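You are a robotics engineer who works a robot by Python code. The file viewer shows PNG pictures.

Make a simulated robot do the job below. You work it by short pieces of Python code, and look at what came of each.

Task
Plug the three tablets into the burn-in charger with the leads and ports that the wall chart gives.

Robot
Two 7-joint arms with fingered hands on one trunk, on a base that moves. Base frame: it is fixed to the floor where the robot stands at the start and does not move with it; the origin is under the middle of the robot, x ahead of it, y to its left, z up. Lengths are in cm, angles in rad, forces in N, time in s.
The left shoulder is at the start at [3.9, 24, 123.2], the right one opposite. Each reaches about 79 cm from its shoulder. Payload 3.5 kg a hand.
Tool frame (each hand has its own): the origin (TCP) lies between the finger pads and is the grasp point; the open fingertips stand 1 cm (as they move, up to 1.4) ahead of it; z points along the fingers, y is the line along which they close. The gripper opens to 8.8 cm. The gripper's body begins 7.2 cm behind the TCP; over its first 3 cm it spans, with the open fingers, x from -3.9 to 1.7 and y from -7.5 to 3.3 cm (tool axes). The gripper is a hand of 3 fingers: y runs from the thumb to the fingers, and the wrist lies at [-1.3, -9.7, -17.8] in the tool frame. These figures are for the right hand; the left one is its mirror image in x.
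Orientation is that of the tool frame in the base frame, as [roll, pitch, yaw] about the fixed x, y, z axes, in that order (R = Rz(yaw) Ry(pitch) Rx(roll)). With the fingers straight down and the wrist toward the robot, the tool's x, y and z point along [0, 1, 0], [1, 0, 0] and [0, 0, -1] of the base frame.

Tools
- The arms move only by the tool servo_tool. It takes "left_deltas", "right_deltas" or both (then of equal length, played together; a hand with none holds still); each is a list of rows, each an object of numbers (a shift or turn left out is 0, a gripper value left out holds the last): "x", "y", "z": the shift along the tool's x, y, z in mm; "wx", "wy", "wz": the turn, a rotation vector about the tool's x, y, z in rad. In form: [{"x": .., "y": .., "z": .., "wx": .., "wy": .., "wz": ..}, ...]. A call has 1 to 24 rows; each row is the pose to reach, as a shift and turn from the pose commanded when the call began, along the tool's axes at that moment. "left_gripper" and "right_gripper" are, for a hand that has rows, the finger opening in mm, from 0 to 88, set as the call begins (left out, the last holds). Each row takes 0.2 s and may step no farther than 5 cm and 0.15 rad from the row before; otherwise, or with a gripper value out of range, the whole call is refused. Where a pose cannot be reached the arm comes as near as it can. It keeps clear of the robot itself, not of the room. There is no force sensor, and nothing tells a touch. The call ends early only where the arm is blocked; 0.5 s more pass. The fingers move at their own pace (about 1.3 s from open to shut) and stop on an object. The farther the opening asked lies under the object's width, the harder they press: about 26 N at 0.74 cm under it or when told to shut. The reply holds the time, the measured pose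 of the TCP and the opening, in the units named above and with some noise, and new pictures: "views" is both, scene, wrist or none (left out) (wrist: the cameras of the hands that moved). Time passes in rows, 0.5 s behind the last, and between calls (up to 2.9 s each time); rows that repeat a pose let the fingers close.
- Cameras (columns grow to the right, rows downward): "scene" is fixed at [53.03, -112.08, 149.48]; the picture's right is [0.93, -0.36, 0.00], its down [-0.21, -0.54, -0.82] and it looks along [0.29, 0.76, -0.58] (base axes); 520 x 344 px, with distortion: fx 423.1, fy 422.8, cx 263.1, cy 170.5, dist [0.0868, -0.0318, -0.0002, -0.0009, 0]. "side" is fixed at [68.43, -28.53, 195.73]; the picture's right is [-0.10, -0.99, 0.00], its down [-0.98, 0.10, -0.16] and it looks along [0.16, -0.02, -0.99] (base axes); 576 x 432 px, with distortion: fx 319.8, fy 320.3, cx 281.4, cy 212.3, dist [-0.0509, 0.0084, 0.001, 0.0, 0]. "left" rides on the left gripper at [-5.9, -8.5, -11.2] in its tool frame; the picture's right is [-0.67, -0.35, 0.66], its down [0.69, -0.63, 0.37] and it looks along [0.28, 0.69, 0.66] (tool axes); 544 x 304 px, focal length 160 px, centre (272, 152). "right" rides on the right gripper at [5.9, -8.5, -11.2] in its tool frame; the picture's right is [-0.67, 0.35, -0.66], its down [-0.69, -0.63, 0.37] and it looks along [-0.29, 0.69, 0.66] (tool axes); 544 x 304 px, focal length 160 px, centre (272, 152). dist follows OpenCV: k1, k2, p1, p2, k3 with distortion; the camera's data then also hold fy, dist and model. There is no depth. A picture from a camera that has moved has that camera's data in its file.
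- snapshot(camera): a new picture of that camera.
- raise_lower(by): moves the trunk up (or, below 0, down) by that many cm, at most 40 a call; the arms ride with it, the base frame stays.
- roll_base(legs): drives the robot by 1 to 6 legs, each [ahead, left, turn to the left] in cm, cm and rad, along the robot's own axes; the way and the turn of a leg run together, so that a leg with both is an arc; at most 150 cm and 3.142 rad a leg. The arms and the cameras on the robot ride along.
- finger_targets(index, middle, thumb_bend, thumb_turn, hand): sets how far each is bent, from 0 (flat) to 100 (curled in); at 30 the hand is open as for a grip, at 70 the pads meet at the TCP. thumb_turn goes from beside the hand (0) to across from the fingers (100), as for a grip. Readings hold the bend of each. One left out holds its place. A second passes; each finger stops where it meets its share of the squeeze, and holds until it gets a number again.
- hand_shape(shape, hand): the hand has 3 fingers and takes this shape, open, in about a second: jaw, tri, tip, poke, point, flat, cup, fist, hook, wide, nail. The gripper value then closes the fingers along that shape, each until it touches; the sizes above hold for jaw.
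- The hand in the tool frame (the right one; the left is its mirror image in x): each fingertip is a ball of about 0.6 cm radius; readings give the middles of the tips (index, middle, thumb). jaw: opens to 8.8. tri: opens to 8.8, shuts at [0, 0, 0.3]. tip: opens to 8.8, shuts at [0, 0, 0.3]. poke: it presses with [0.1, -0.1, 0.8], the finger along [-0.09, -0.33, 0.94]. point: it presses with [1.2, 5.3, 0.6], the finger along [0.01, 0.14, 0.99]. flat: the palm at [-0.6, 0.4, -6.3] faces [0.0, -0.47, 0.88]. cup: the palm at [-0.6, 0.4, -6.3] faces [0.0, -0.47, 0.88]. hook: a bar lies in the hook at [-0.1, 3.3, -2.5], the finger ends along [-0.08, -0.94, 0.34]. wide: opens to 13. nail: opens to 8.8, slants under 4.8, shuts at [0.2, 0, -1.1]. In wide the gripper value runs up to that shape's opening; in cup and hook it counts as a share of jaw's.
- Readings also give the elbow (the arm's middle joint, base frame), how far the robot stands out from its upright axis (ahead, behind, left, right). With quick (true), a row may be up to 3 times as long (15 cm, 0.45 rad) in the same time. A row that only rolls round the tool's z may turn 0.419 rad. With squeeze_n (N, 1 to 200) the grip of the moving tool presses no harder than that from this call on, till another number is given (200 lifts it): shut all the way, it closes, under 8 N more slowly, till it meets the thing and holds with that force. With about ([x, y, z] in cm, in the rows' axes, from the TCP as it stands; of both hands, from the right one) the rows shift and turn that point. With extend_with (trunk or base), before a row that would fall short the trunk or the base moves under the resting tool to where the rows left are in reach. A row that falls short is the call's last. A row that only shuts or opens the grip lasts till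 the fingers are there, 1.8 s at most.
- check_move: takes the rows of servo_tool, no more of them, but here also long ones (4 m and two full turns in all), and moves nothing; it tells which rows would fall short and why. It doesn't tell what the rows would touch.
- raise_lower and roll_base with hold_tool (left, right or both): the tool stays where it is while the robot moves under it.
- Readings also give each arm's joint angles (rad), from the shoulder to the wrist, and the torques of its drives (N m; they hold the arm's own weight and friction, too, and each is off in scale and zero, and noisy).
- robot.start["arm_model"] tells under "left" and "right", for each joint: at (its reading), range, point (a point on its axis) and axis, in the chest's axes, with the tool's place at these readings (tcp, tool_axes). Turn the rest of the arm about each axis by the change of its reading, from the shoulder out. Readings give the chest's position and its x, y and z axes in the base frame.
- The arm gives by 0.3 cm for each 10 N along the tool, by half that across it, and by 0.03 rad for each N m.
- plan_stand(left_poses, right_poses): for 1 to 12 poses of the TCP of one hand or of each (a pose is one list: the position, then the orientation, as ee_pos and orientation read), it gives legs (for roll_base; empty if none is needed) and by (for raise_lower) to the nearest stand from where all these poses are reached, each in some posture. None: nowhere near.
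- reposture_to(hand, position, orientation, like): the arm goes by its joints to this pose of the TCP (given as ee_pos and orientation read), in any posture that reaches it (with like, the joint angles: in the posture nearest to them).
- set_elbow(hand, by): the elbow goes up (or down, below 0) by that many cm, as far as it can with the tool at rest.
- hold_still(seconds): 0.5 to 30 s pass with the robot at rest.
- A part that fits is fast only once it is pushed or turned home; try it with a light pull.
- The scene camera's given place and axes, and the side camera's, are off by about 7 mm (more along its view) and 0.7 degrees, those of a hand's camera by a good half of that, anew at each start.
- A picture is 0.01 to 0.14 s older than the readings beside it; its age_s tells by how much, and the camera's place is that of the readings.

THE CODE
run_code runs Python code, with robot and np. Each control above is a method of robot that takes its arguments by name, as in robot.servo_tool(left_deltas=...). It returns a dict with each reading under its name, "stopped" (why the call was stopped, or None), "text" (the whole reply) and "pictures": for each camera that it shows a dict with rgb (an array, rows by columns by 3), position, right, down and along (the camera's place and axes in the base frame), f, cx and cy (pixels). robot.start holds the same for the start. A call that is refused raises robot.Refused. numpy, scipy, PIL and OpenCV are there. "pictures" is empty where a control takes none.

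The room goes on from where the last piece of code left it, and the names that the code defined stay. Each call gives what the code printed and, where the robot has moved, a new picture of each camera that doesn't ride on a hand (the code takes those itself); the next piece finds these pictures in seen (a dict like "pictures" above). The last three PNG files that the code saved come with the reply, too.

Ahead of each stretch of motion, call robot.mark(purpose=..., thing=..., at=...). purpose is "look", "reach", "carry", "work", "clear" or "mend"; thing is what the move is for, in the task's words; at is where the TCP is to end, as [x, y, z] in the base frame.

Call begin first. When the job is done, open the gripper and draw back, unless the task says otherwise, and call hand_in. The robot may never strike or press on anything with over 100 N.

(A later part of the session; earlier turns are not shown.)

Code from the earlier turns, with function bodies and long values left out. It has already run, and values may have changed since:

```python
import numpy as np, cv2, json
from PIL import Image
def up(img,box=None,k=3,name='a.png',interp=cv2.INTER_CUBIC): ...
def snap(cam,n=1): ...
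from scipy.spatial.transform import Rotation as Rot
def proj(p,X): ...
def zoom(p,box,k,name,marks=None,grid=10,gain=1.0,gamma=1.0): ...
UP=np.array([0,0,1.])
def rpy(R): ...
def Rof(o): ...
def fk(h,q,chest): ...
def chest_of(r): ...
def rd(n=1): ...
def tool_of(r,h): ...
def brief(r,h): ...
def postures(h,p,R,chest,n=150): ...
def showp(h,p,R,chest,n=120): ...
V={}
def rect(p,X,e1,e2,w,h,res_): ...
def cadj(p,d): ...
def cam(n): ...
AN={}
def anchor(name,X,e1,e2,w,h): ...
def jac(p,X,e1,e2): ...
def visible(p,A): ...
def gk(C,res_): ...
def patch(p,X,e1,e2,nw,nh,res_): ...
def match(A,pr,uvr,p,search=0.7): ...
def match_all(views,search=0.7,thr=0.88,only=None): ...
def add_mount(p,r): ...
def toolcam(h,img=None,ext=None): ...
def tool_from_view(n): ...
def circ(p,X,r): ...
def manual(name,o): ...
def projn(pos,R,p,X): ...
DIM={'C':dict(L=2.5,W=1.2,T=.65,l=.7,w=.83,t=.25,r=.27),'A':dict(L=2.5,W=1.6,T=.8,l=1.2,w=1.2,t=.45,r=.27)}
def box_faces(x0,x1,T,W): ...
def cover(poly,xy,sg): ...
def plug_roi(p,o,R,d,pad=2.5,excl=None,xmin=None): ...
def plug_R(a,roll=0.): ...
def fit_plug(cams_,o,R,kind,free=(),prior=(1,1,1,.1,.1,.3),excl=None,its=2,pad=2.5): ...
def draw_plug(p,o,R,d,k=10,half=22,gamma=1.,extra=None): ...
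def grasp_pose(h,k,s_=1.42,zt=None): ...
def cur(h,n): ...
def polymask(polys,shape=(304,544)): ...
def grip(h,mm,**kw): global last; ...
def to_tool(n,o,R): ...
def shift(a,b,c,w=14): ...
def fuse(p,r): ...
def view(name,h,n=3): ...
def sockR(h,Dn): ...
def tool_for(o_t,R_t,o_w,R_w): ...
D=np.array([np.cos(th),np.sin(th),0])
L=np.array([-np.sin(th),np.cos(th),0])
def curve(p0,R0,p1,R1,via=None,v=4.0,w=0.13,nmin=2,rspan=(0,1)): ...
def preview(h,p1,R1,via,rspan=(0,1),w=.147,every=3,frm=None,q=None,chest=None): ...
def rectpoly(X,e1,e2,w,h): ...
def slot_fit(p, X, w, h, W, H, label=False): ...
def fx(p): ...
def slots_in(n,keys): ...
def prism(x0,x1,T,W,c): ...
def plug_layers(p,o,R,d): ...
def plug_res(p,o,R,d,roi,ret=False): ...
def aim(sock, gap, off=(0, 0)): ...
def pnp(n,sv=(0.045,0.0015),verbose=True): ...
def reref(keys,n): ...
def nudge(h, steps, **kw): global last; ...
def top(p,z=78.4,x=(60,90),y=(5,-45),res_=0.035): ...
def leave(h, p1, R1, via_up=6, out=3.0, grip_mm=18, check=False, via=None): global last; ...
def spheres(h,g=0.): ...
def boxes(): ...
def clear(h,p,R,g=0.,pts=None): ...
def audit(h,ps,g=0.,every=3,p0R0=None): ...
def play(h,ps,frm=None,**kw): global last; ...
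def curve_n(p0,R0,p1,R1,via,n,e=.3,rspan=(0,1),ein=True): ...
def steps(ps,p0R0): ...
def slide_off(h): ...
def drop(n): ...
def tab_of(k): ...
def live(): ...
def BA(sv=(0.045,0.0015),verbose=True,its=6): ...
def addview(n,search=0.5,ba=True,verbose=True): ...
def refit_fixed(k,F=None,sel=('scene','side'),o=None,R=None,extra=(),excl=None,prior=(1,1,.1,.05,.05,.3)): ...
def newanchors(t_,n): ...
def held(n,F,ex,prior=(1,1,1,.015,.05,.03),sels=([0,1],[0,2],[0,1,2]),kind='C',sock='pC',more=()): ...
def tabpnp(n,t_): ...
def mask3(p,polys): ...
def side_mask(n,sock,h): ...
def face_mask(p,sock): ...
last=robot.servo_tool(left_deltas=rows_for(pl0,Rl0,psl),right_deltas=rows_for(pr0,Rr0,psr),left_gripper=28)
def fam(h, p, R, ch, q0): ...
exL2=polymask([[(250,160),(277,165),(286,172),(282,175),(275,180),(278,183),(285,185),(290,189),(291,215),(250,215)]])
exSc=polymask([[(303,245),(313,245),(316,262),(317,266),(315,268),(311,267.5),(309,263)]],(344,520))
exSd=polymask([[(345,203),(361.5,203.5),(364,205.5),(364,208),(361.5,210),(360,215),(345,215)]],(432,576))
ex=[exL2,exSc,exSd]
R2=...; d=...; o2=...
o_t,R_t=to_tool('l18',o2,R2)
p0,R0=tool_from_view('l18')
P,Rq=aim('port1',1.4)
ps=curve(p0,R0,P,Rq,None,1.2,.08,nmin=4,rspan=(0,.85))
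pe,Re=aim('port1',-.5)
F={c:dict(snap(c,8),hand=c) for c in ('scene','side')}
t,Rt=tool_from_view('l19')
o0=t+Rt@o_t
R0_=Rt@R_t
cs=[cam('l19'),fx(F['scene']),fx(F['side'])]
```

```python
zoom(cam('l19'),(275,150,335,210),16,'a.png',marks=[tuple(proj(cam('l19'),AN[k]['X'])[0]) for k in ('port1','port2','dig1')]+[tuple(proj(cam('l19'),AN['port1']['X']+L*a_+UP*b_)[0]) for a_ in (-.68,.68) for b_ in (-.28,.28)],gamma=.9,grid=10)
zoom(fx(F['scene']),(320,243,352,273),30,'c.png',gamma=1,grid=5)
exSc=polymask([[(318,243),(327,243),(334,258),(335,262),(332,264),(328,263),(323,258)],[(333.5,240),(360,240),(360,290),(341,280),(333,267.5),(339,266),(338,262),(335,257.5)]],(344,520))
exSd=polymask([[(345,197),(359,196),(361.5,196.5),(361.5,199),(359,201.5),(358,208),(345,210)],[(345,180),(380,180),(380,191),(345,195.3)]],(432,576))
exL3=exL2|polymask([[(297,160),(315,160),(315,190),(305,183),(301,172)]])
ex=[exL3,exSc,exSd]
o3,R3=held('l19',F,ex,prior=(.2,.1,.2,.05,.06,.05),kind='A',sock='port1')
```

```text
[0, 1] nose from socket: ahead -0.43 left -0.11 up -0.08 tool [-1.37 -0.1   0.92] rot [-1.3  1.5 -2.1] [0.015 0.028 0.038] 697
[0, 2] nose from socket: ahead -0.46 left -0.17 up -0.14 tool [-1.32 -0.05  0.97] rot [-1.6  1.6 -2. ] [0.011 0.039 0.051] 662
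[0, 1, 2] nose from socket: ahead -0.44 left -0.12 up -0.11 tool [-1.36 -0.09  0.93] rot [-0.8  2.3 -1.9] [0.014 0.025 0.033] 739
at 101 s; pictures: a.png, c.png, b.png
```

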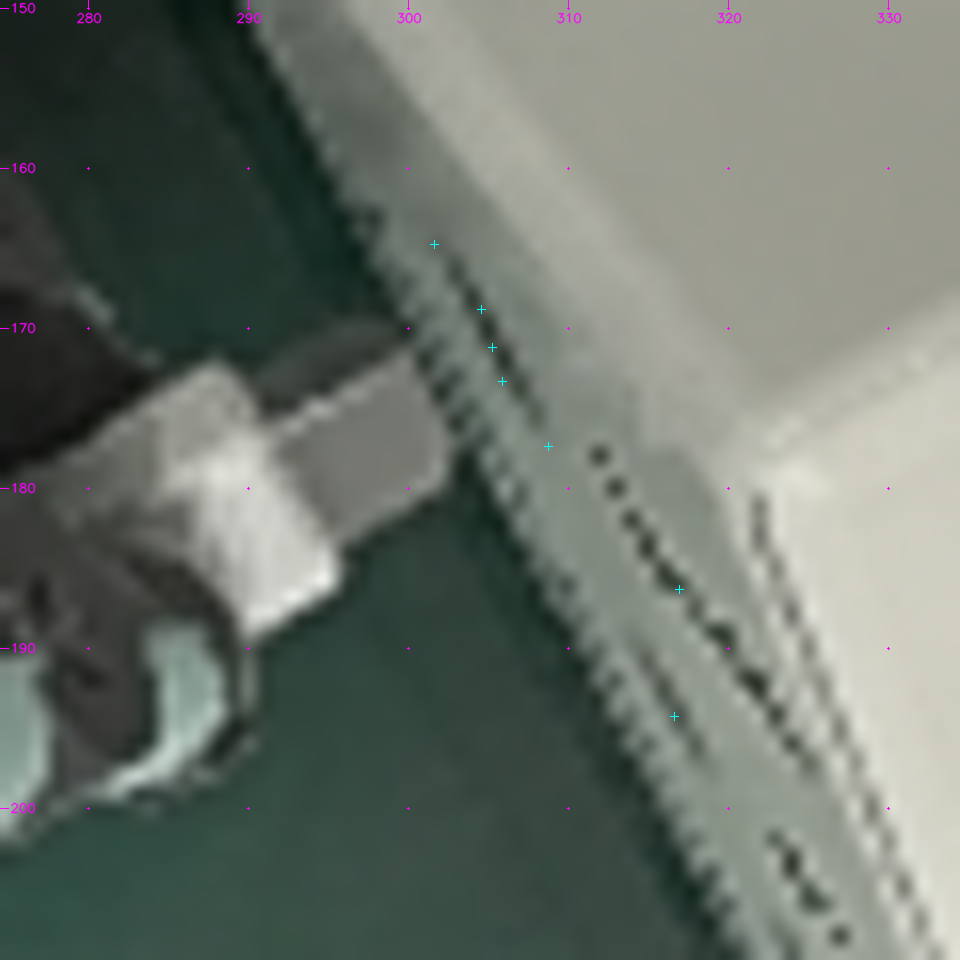

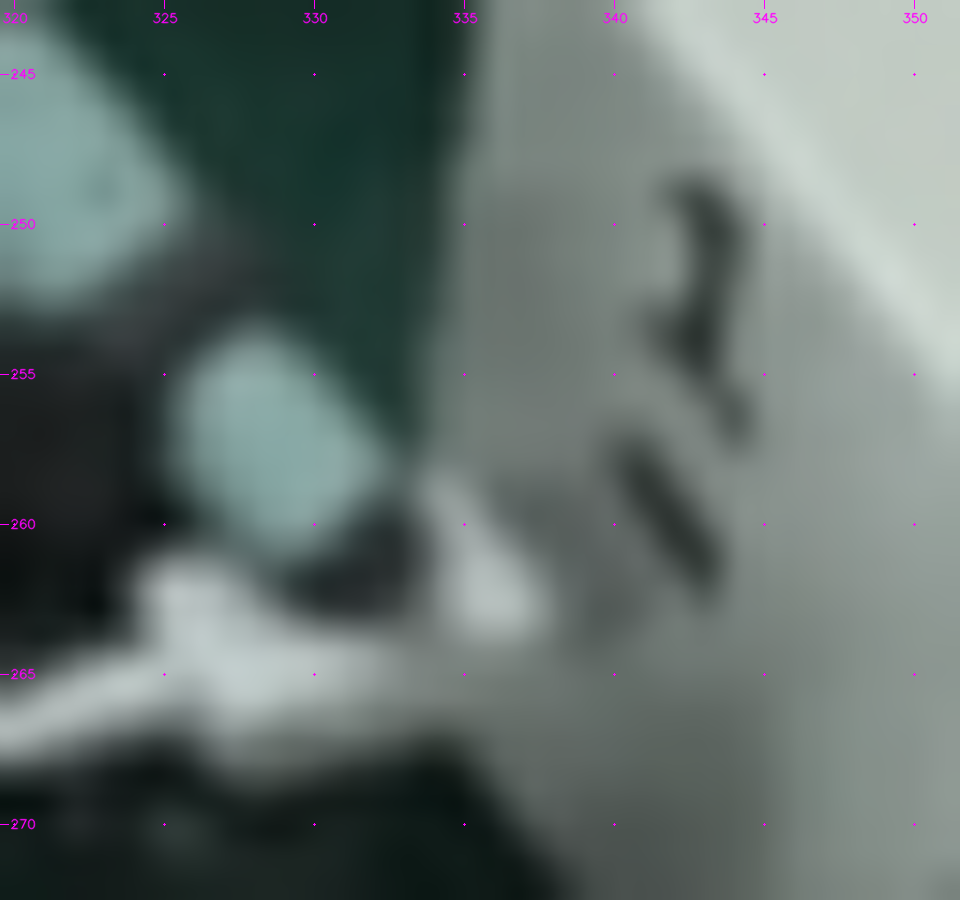

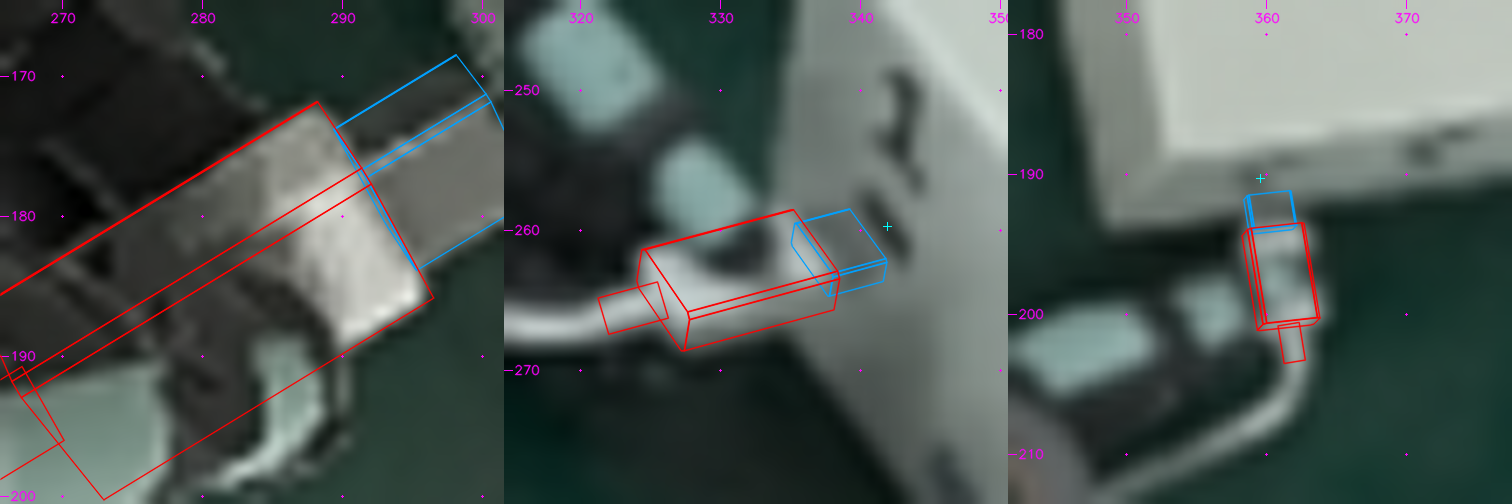

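```python
c_=L*.14+UP*.09
robot.mark(purpose='work',thing='white lead into port 1',at=(tool_of(last,'left')[0]+c_+D*1.4).tolist())
q_pre=last
nudge('left',[c_+D*.1,c_+D*.3,c_+D*.6,c_+D*.9,c_+D*1.2,c_+D*1.45,c_+D*1.6])
F={c:dict(snap(c,8),hand=c) for c in ('scene','side')}
view('l20','left',5)
Image.fromarray(np.hstack([zoom(cam('l20'),(265,150,325,210),10,None,gamma=.9),zoom(F['scene'],(320,240,360,280),15,None),zoom(F['side'],(345,180,375,210),20,None)])).save('a.png')
```

```text
t 102.7 stopped None left [90.19, -58.91, 82.82] [-1.663, 0.038, -2.75] gap 0.1 tips [[-0.44, 0.73, 0.31], [1.05, 0.66, 0.3], [0.17, -0.72, 0.16]] 
  q [0.965, -0.007, -0.471, 1.183, 1.07, -1.23, 2.967] tau [15.72, 1.96, 5.15, 5.7, -0.81, 1.7, 0.21] elbow [60.25, -25.6, 89.85] chest [33.61, -43.79, 110.9]
  moved ahead 1.15 left 0.36 up 0.23
  dF ahead 9.8 left 2.2 up 5.0 [ 4.1   4.26  3.42  0.66 -0.91  1.26  0.17]
  fk moved ahead 1.12 left 0.30 up 0.09
at 103 s; pictures: scene, side, a.png
```

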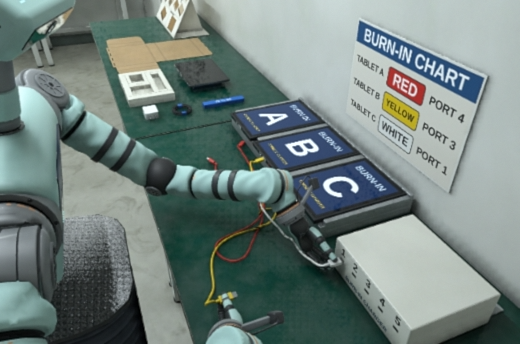

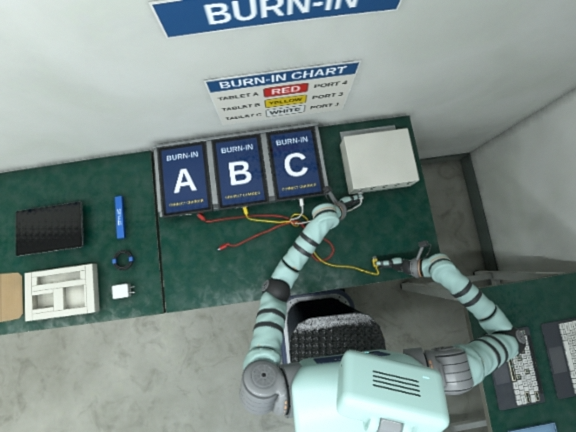

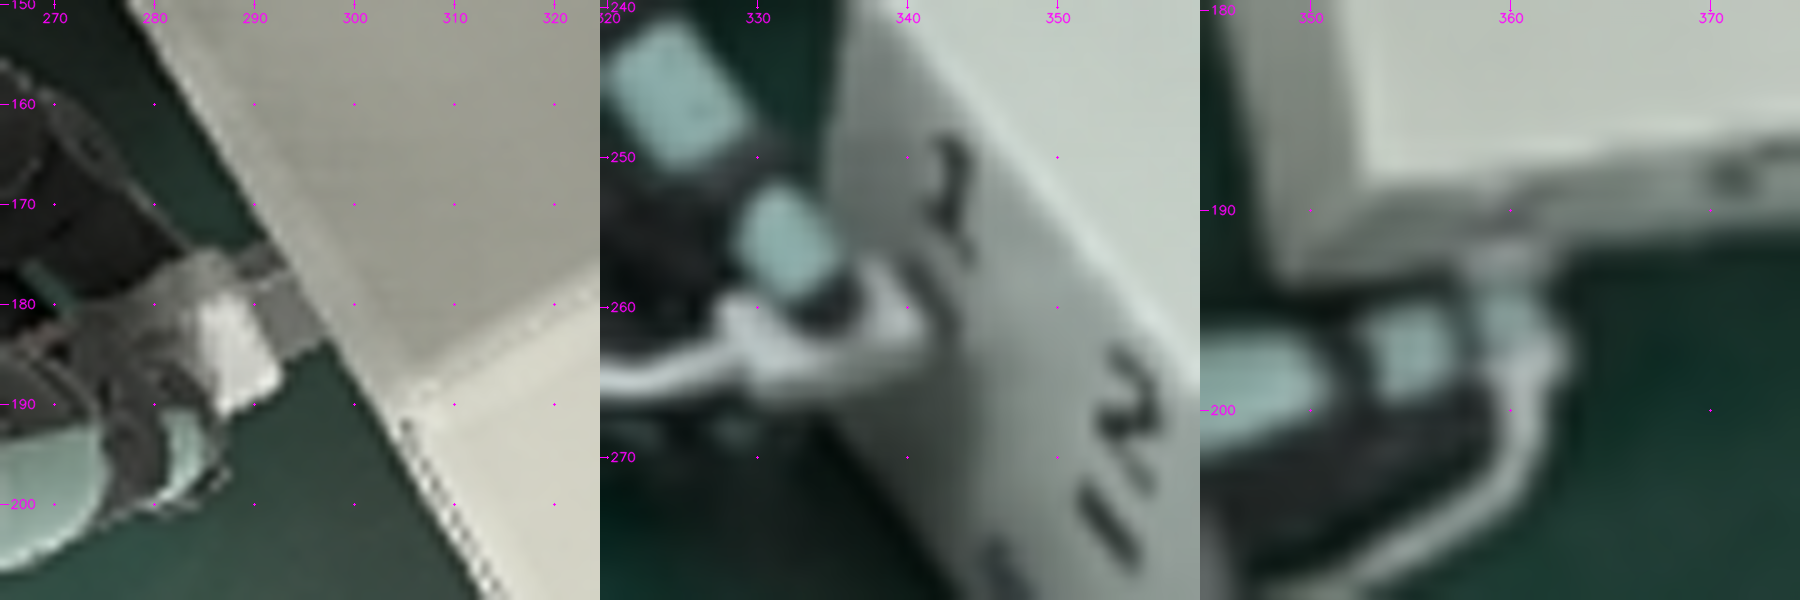

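```python
addview('l20',ba=False)
exL4=polymask([[(250,160),(277,165),(285,174),(280,177),(274,182),(276,184),(282,186),(287,191),(288,215),(250,215)],[(277,150),(330,150),(330,210),(310,205),(297,183.5)]])
exSc2=polymask([[(318,243),(330,243),(336,256),(337.5,260),(335,262),(331,261),(326,256)],[(333.5,240),(360,240),(360,290),(341,280),(334,267),(342,263.5),(341.5,260),(338,255.5),(334,255)]],(344,520))
exSd2=polymask([[(345,194),(358,193.5),(361.5,193.5),(361.5,197),(359,198.5),(358,206),(345,208)],[(345,180),(380,180),(380,191),(345,195.3)]],(432,576))
sv=(o_t.copy(),R_t.copy()); o_t=o_t+[.27,0,0]
o3,R3=held('l20',F,[exL4,exSc2,exSd2],prior=(.2,.1,.2,.05,.1,.1),kind='A',sock='port1')
o_t,R_t=sv
zoom(fx(F['scene']),(324,245,352,271),34,'c.png',gamma=1,grid=0,marks=[tuple(proj(fx(F['scene']),AN['port1']['X']+L*a_+UP*b_)[0]) for a_ in (-.68,.68) for b_ in (-.28,.28)])
```

```text
l20 [] [0. 0. 0. 0. 0. 0.]
[0, 1] nose from socket: ahead 0.35 left -0.05 up -0.08 tool [-0.97 -0.01  0.97] rot [ 0.9  2.4 -3.8] [0.009 0.027 0.035] 549
[0, 2] nose from socket: ahead 0.34 left 0.10 up 0.01 tool [-1.02 -0.1   0.82] rot [ 2.   3.6 -3.8] [0.011 0.045 0.062] 467
[0, 1, 2] nose from socket: ahead 0.36 left -0.04 up -0.04 tool [-0.99 -0.03  0.95] rot [ 0.1  0.9 -4.2] [0.013 0.027 0.035] 574
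at 103 s; pictures: b.png, c.png
```

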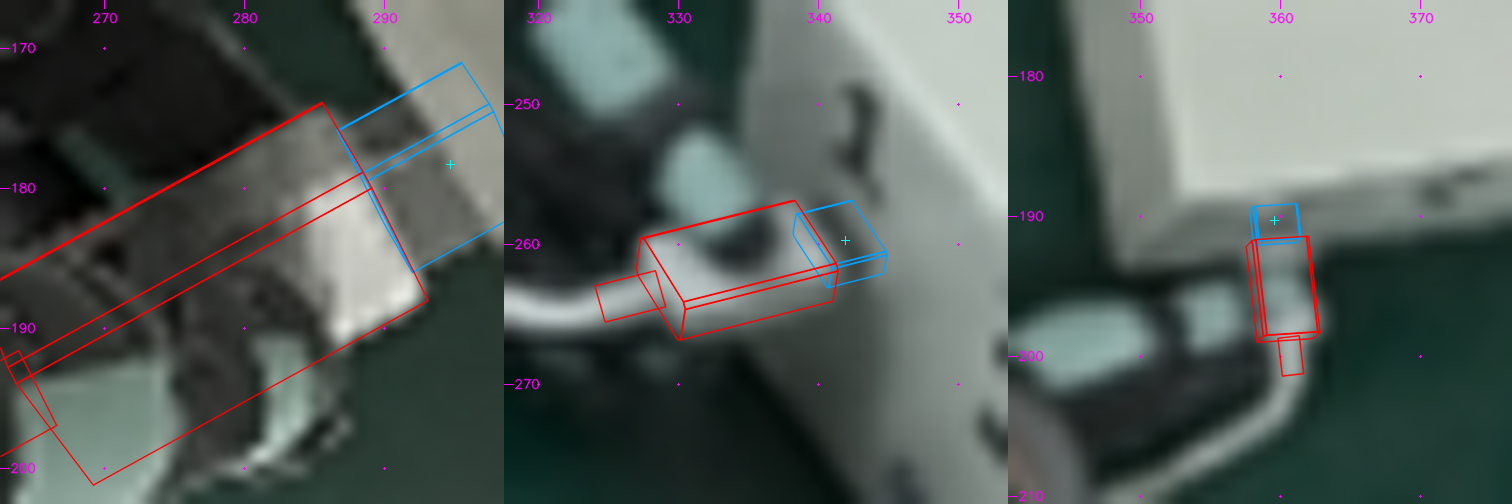

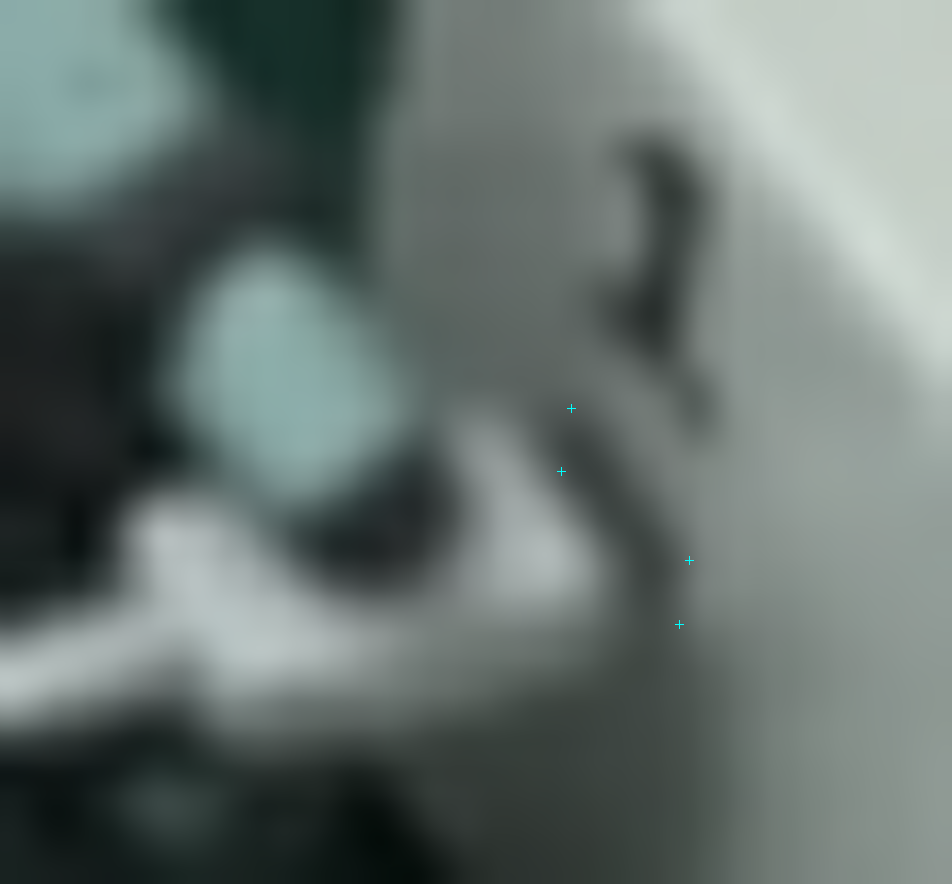

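```python
c_=-L*.12-UP*.05
nudge('left',[c_*.7+D*.15,c_+D*.35,c_+D*.55,c_+D*.72,c_+D*.8])
def dF(h,a,b):
    tp,tR,pts,axs=fk(h,b[h+'_joint angles'],chest_of(b)); J=np.cross(axs,tp-pts)/100
    dt=np.array(b[h+'_joint torques'])-np.array(a[h+'_joint torques']); w=np.array([1,1,1,1,3,3,3.])
    F_=np.linalg.lstsq(J*w[:,None],dt*w,rcond=None)[0]; return np.array([F_@D,F_@L,F_[2]]).round(1)
print('total',dF('left',q_pre,last))
F={c:dict(snap(c,8),hand=c) for c in ('scene','side')}
view('l21','left',5)
Image.fromarray(np.hstack([zoom(cam('l21'),(260,150,320,210),10,None,gamma=.9,marks=[tuple(proj(cam('l21'),AN['port1']['X'])[0])]),zoom(F['scene'],(320,240,360,280),15,None),zoom(F['side'],(345,180,375,210),20,None)])).save('a.png')
```

```text
t 103.9 stopped None left [90.73, -59.01, 82.72] [-1.663, 0.033, -2.75] gap 0.12 tips [[-0.53, 0.8, 0.47], [0.6, 0.88, 0.36], [0.48, -0.51, 0.11]] 
  q [0.988, -0.012, -0.463, 1.133, 1.086, -1.215, 2.937] tau [18.52, 3.19, 6.89, 6.01, -1.54, 2.83, 0.27] elbow [60.53, -26.06, 90.59] chest [33.48, -43.89, 110.91]
  moved ahead 0.54 left -0.12 up -0.10
  dF ahead 10.3 left -4.4 up 0.6 [ 2.8   1.23  1.74  0.31 -0.73  1.13  0.06]
  fk moved ahead 0.52 left -0.20 up -0.17
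total [20.2 -2.3  5.4]
at 104 s; pictures: scene, side, a.png
```

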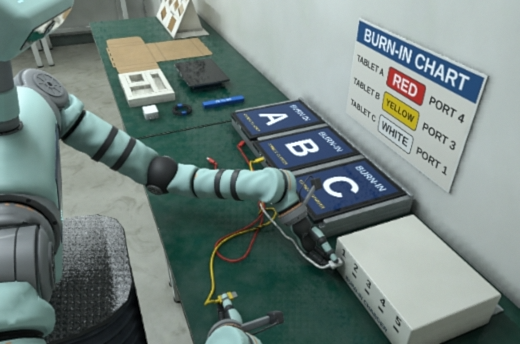

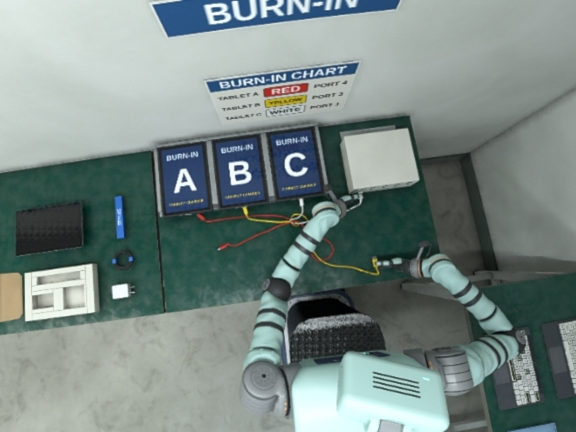

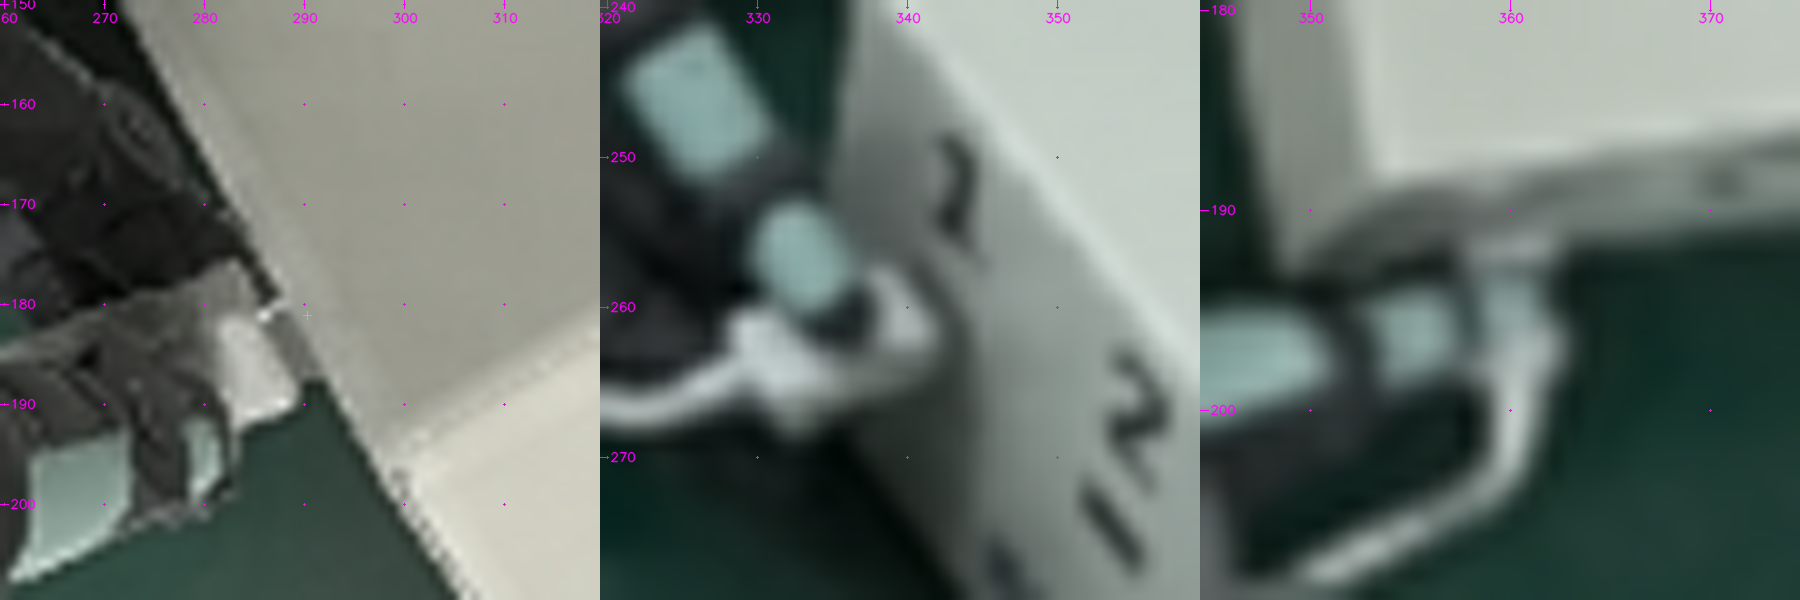

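```python
addview('l21',ba=False)
def shift(a,b,box):
    x0,y0,x1,y1=box; A=cv2.cvtColor(a[y0:y1,x0:x1],cv2.COLOR_RGB2GRAY).astype(np.float32); B=cv2.cvtColor(b[y0:y1,x0:x1],cv2.COLOR_RGB2GRAY).astype(np.float32)
    w=np.eye(2,3,dtype=np.float32); cc,w=cv2.findTransformECC(A,B,w,cv2.MOTION_TRANSLATION,(3,100,1e-6),None,1); return w[:,2].round(2),round(cc,3)
for nm,box in (('d2',(346,258,362,280)),('d4',(372,292,390,314)),('d5',(385,312,405,335)),('back',(400,208,420,226)),('C',(315,170,365,205)),('A',(255,108,295,130)),('B',(280,135,325,160))):
    print(nm,shift(V['scene']['rgb'],F['scene']['rgb'],box))
sc=fx(F['scene']); print((proj(sc,AN['port2']['X']+D*1)-proj(sc,AN['port2']['X'])).round(2))
exL5=polymask([[(250,160),(277,165),(283,175),(272,180),(265,184),(275,186),(281,187),(284,193),(284,215),(250,215)],[(271,150),(330,150),(330,210),(305,210),(292,187)]])
exSc3=polymask([[(318,243),(331,243),(337,256),(338.5,261),(336,263),(332,262),(327,257)],[(333.5,240),(360,240),(360,290),(341,280),(335.5,268),(342.5,264),(342.5,260),(339,256),(334,255)]],(344,520))
sv=(o_t.copy(),R_t.copy()); o_t=o_t+[.75,0,0]
o3,R3=held('l21',F,[exL5,exSc3,exSd2],prior=(.2,.15,.2,.08,.12,.15),kind='A',sock='port1')
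o_t,R_t=sv
zoom(fx(F['scene']),(324,245,352,271),34,'c.png',gamma=1,grid=0)
zoom(cam('l21'),(255,160,305,205),20,'a.png',gamma=.7,grid=0)
```

```text
l21 [] [0. 0. 0. 0. 0. 0.]
d2 (array([0.3 , 0.26], dtype=float32), 0.808)
d4 (array([0.4 , 0.27], dtype=float32), 0.807)
d5 (array([0.48, 0.3 ], dtype=float32), 0.884)
back (array([0.44, 0.15], dtype=float32), 0.981)
C (array([ 0.17, -0.12], dtype=float32), 0.997)
A (array([0.33, 0.06], dtype=float32), 0.993)
B (array([-0.18,  0.  ], dtype=float32), 0.999)
[[ 4.18 -1.46]]
[0, 1] nose from socket: ahead 0.47 left 0.10 up -0.10 tool [-0.67 -0.04  0.74] rot [5.3 2.3 3.3] [0.012 0.027 0.034] 428
[0, 2] nose from socket: ahead 0.50 left 0.40 up 0.23 tool [-0.82 -0.28  0.4 ] rot [ 5.1 -1.9  0. ] [0.01  0.063 0.085] 355
[0, 1, 2] nose from socket: ahead 0.51 left 0.03 up 0.08 tool [-0.72 -0.08  0.74] rot [ 1.2 -7.1 -2.3] [0.008 0.026 0.032] 476
at 104 s; pictures: b.png, c.png, a.png
```

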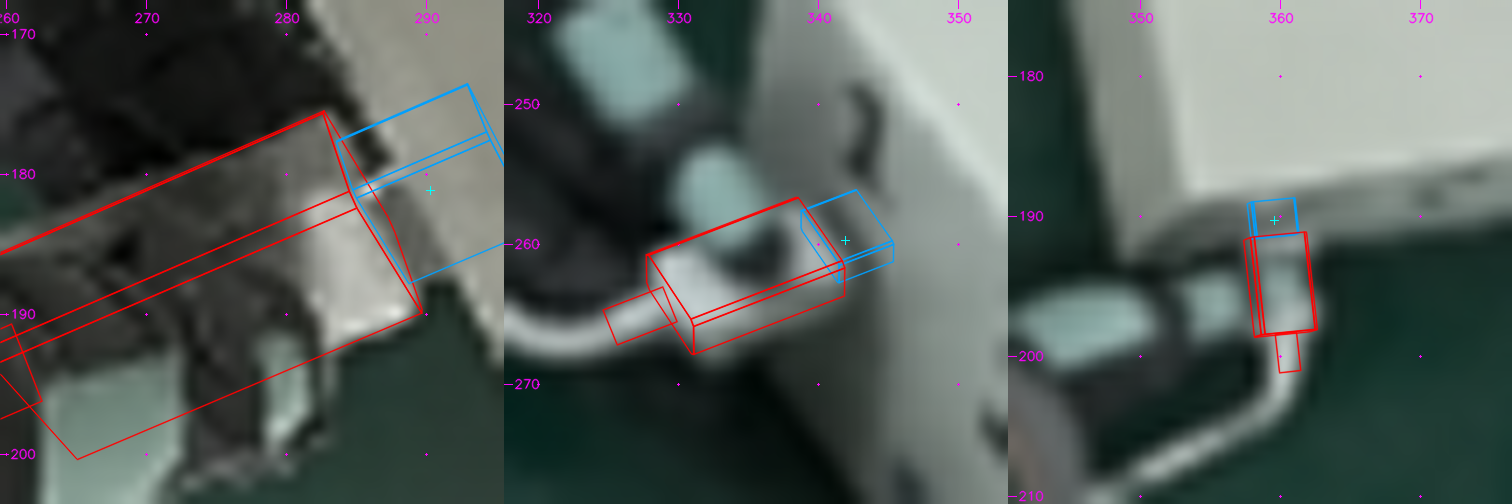

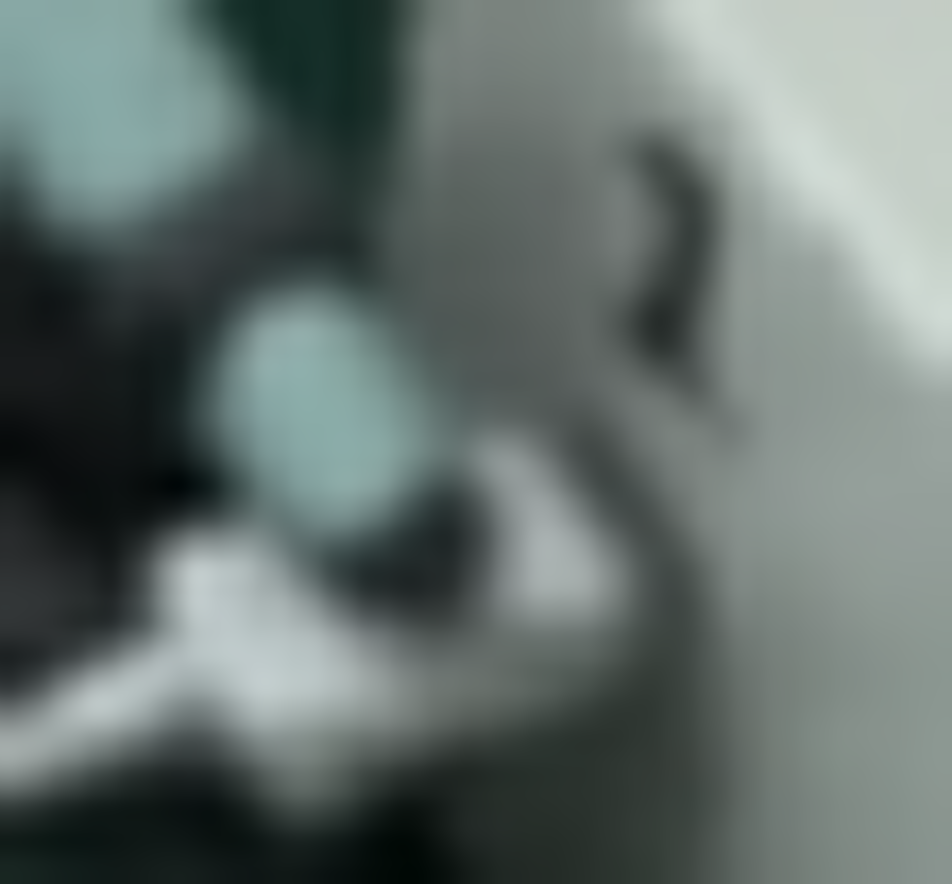

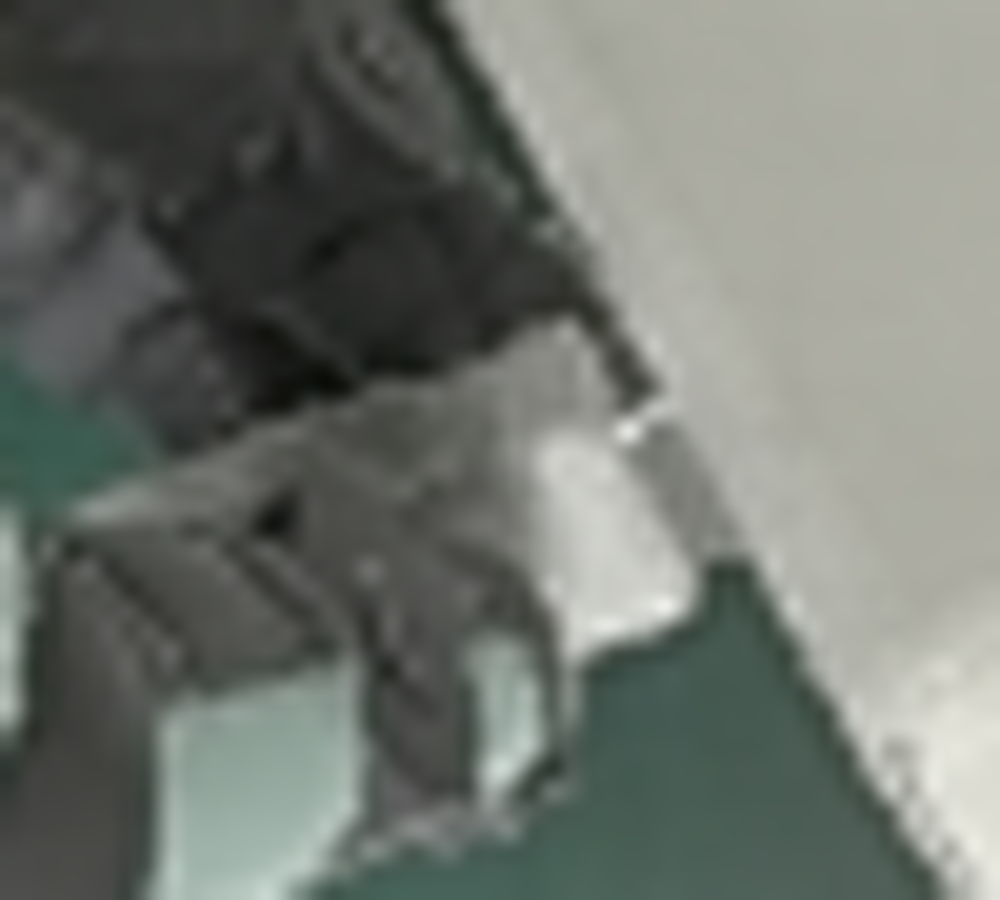

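```python
Pc=P+D*2.4+L*.02+UP*.04; Rc=Rq.copy()
X1=AN['port1']['X']+D*.08
Rn=Rof([-1.663,0,-2.88]); print(np.degrees(np.arcsin(Rn[:,2]@D)),np.degrees(rpy(Rc)).round(1))
Pn=X1-D*(0.49+2.0)-Rn[:,2]*.33
print(Pc.round(2),Pn.round(2))
ps=[(Pc-D*.45,Rc),(Pc-D*.7,Rc)]+curve_n(Pc-D*.7,Rc,Pn,Rn,[],3,e=.5)
audit('left',ps,g=.8,every=1,p0R0=(Pc,Rc))
robot.mark(purpose='mend',thing='white lead in port 1: grip further back',at=Pn.tolist())
play('left',ps,frm=(Pc,Rc),left_gripper=13)
F={c:dict(snap(c,8),hand=c) for c in ('scene','side')}
view('l22','left',5); addview('l22',ba=False)
Image.fromarray(np.hstack([zoom(cam('l22'),(260,150,320,210),10,None,gamma=.9,marks=[tuple(proj(cam('l22'),AN['port1']['X'])[0])]),zoom(F['scene'],(320,240,360,280),15,None),zoom(F['side'],(345,180,375,210),20,None)])).save('a.png')
```

```text
12.832473124690845 [ -94.6    2.2 -157.5]
[ 91.35 -59.02  82.7 ] [ 89.5  -59.18  82.77]
0 [ 90.9 -59.   82.7] {'tray': (2.8, 11), 'charger': (-0.1, 0), 'table': (1.2, 6)} elb [ 61. -26.  91.] [ 0.99 -0.02 -0.46  1.11  1.08 -1.18  2.91] 0.02
1 [ 90.6 -59.   82.7] {'tray': (3.0, 11), 'charger': (0.1, 0), 'table': (1.2, 6)} elb [ 60. -26.  90.] [ 0.98 -0.02 -0.46  1.13  1.08 -1.19  2.92] 0.0
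2 [ 90.3 -59.1  82.7] {'tray': (3.0, 11), 'charger': (0.5, 0), 'table': (1.2, 6)} elb [ 61. -26.  91.] [ 0.99 -0.01 -0.46  1.11  1.13 -1.21  2.88] 0.0
3 [ 89.8 -59.1  82.8] {'tray': (3.0, 11), 'charger': (1.0, 0), 'table': (1.3, 6)} elb [ 61. -26.  91.] [ 1.01 -0.01 -0.45  1.09  1.2  -1.25  2.83] 0.0
4 [ 89.5 -59.2  82.8] {'tray': (3.0, 11), 'charger': (1.3, 3), 'table': (1.4, 5)} elb [ 61. -26.  91.] [ 1.02 -0.   -0.44  1.08  1.25 -1.28  2.8 ] 0.0
5 every row is in reach
t 105.3 stopped None left [89.61, -59.33, 82.85] [-1.663, 0.001, -2.881] gap 1.49 tips [[-0.51, 1.24, 0.32], [0.82, 1.32, 0.37], [0.21, -1.37, 0.17]] 
  q [1.005, -0.002, -0.445, 1.115, 1.244, -1.3, 2.829] tau [12.42, -1.15, 1.93, 4.61, 0.15, 0.28, 0.04] elbow [61.01, -25.68, 90.85] chest [33.78, -43.85, 110.88]
  err [ 0.11 -0.15  0.08] [ 0.    -0.001 -0.001]
l22 [] [0. 0. 0. 0. 0. 0.]
at 105 s; pictures: scene, side, a.png
```

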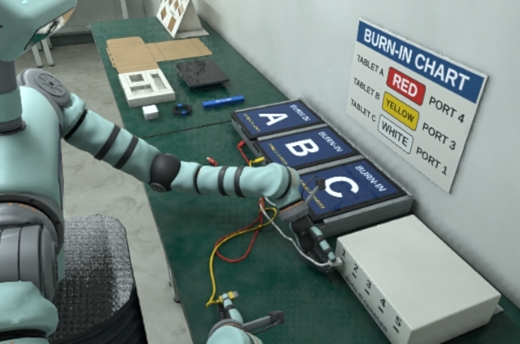

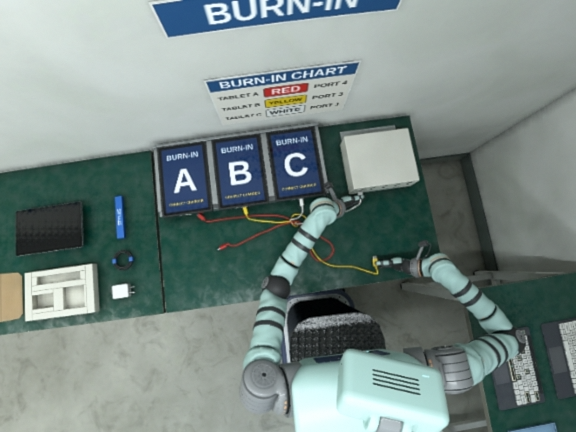

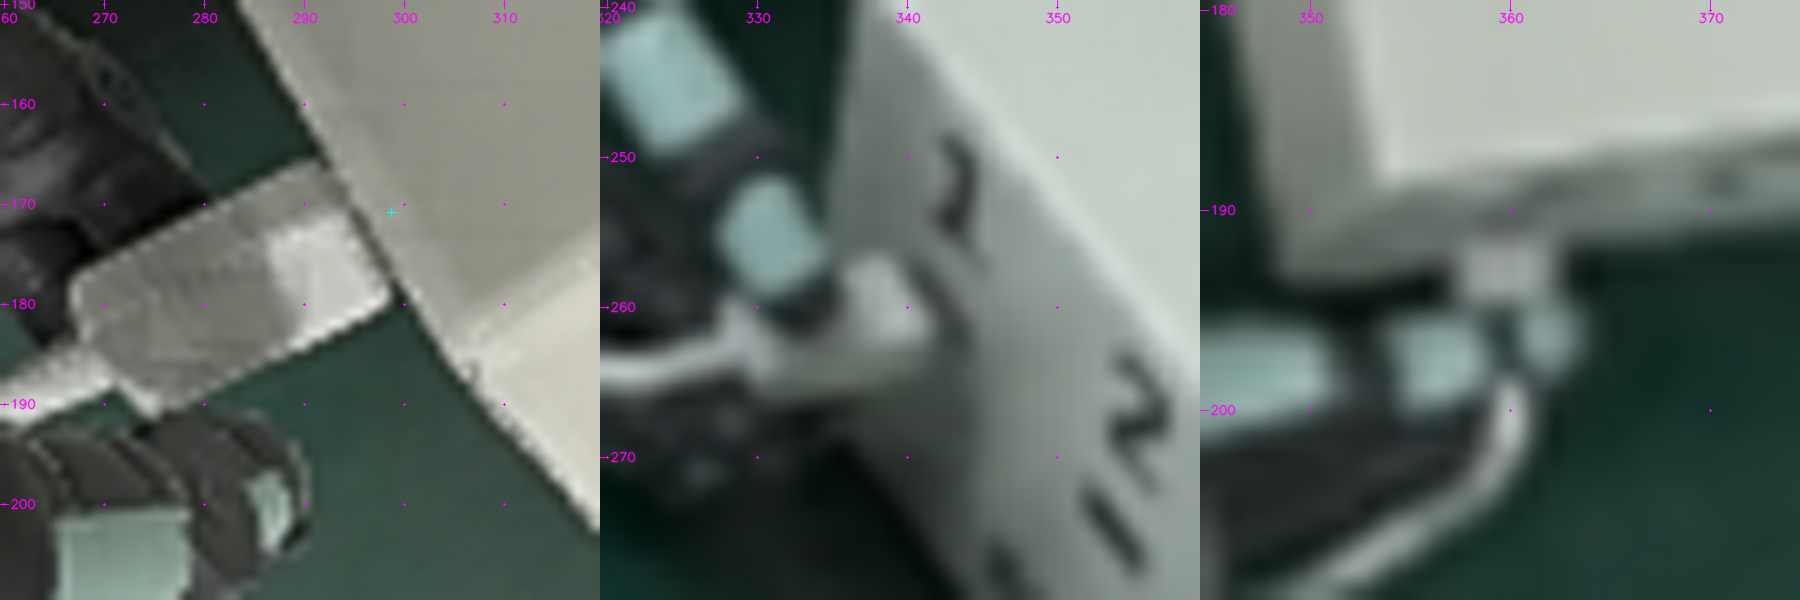

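```python
ex1=polymask([[(250,193),(275,192.5),(280,190),(286,190),(291,195),(291,215),(250,215)],[(283,150),(330,150),(330,210),(312,200),(299.5,179.5),(291.5,165)]])
ex2=polymask([[(318,243),(331,243),(335.5,255),(335.5,260.5),(333,262.3),(330,261.5),(326,256)],[(333.5,240),(360,240),(360,290),(341,280),(335,267.5),(342.5,263.5),(342,259.5),(338.5,255.5),(334,255)]],(344,520))
ex3=polymask([[(345,194.5),(364.5,193.5),(364.5,198.5),(358.5,199),(357,206),(345,208)],[(345,180),(380,180),(380,191),(345,194.8)]],(432,576))
cs=[cam('l22'),fx(F['scene']),fx(F['side'])]; ex=[ex1,ex2,ex3]
o0=X1-D*.45; R0_=sockR(None,D)
for sel,pr in (([0,1],(.3,.3,.3,.05,.1,.1)),([0,1,2],(.3,.3,.3,.05,.1,.1)),([0],(.3,.002,.3,.01,.1,.1))):
    o2,R2,d,sd,c=fit_plug([cs[i] for i in sel],o0,R0_,'A',prior=pr,excl=[ex[i] for i in sel],its=3)
    a,b=to_tool('l22',o2,R2); e=o2-X1; print(np.array([e@D,e@L,e[2]]).round(2),np.degrees(Rot.from_matrix(R2@sockR(None,D).T).as_rotvec()).round(1),sd.round(3),round(c),a.round(2),(a-b[:,0]*2.0).round(2))
    if len(sel)==3: Image.fromarray(np.hstack([draw_plug(p,o2,R2,d,13,20,gamma=.8) for p in cs])).save('a.png')
print(tool_from_view('l22')[0].round(2))
```

```text
[-0.47  0.12  0.03] [ 1.2 -3.7 -6.7] [0.011 0.035 0.039 0.018 0.014 0.013] 1343 [-2.   -0.06  0.52] [-0.12  0.13 -0.14]
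[-0.47  0.12  0.03] [ 1.2 -3.7 -6.7] [0.011 0.035 0.039 0.018 0.014 0.013] 1343 [-2.   -0.06  0.52] [-0.12  0.13 -0.14]
[-0.82  0.14  0.  ] [ -0.9 -20.1  14.3] [0.009 0.002 0.011 0.014 0.006 0.006] 959 [-1.66 -0.02  0.43] [0.23 0.64 0.57]
[ 89.53 -59.31  82.76]
at 105 s; pictures: a.png
```

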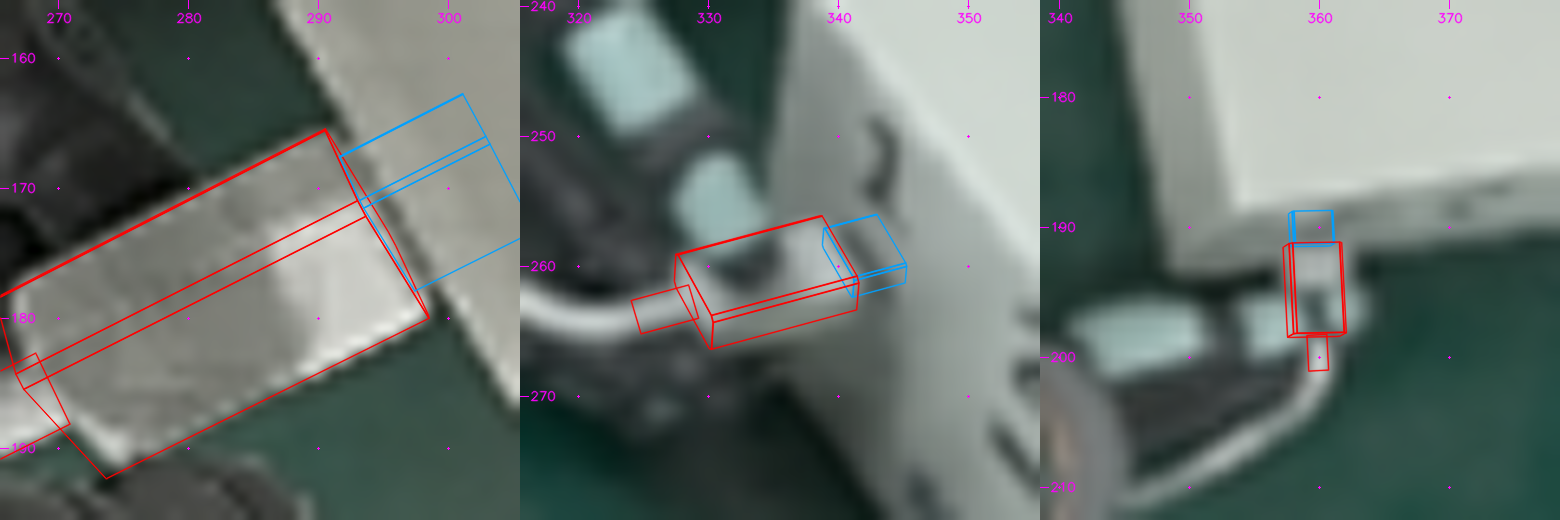

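```python
robot.mark(purpose='work',thing='white lead into port 1',at=(tool_of(last,'left')[0]+D*.6).tolist())
c_=L*.22-UP*.05
nudge('left',[c_]*5,left_gripper=0)
q_pre=last
c_=-L*.2+UP*.06
nudge('left',[c_*.8+D*.2,c_+D*.6,c_+D*1.0,c_+D*1.25])
F={c:dict(snap(c,8),hand=c) for c in ('scene','side')}
view('l23','left',5); addview('l23',ba=False)
Image.fromarray(np.hstack([zoom(cam('l23'),(260,150,320,210),10,None,gamma=.9,marks=[tuple(proj(cam('l23'),X1)[0])]),zoom(F['scene'],(320,240,360,280),15,None),zoom(F['side'],(345,180,375,210),20,None)])).save('a.png')
```

```text
t 106.9 stopped None left [89.42, -59.05, 82.74] [-1.664, 0.001, -2.878] gap 0.24 tips [[-0.49, 0.79, 0.24], [0.99, 0.48, 0.34], [-0.04, -0.6, 0.18]] 
  q [0.997, 0.003, -0.445, 1.127, 1.246, -1.306, 2.831] tau [13.2, 0.59, 2.81, 5.32, -0.16, 0.67, 0.1] elbow [61.11, -25.47, 90.68] chest [33.73, -43.86, 110.88]
  moved ahead -0.18 left 0.29 up -0.11
  dF ahead 2.2 left 2.0 up 1.9 [ 0.78  1.74  0.88  0.71 -0.31  0.39  0.06]
  fk moved ahead -0.14 left 0.25 up -0.05
t 108.3 stopped None left [89.79, -59.46, 82.82] [-1.668, -0.003, -2.886] gap 0.19 tips [[-0.62, 0.85, 0.39], [0.69, 0.48, 0.25], [-0.11, -0.63, 0.17]] 
  q [1.035, -0.01, -0.433, 1.054, 1.265, -1.293, 2.793] tau [19.07, 11.56, 9.78, 4.98, -2.92, 3.65, 0.62] elbow [61.4, -26.1, 91.61] chest [33.33, -43.96, 110.91]
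  moved ahead 0.35 left -0.42 up 0.08
  dF ahead 27.7 left 1.6 up 3.6 [ 5.87 10.97  6.97 -0.34 -2.76  2.98  0.52]
  fk moved ahead 0.44 left -0.49 up 0.16
l23 [] [0. 0. 0. 0. 0. 0.]
at 109 s; pictures: scene, side, a.png
```

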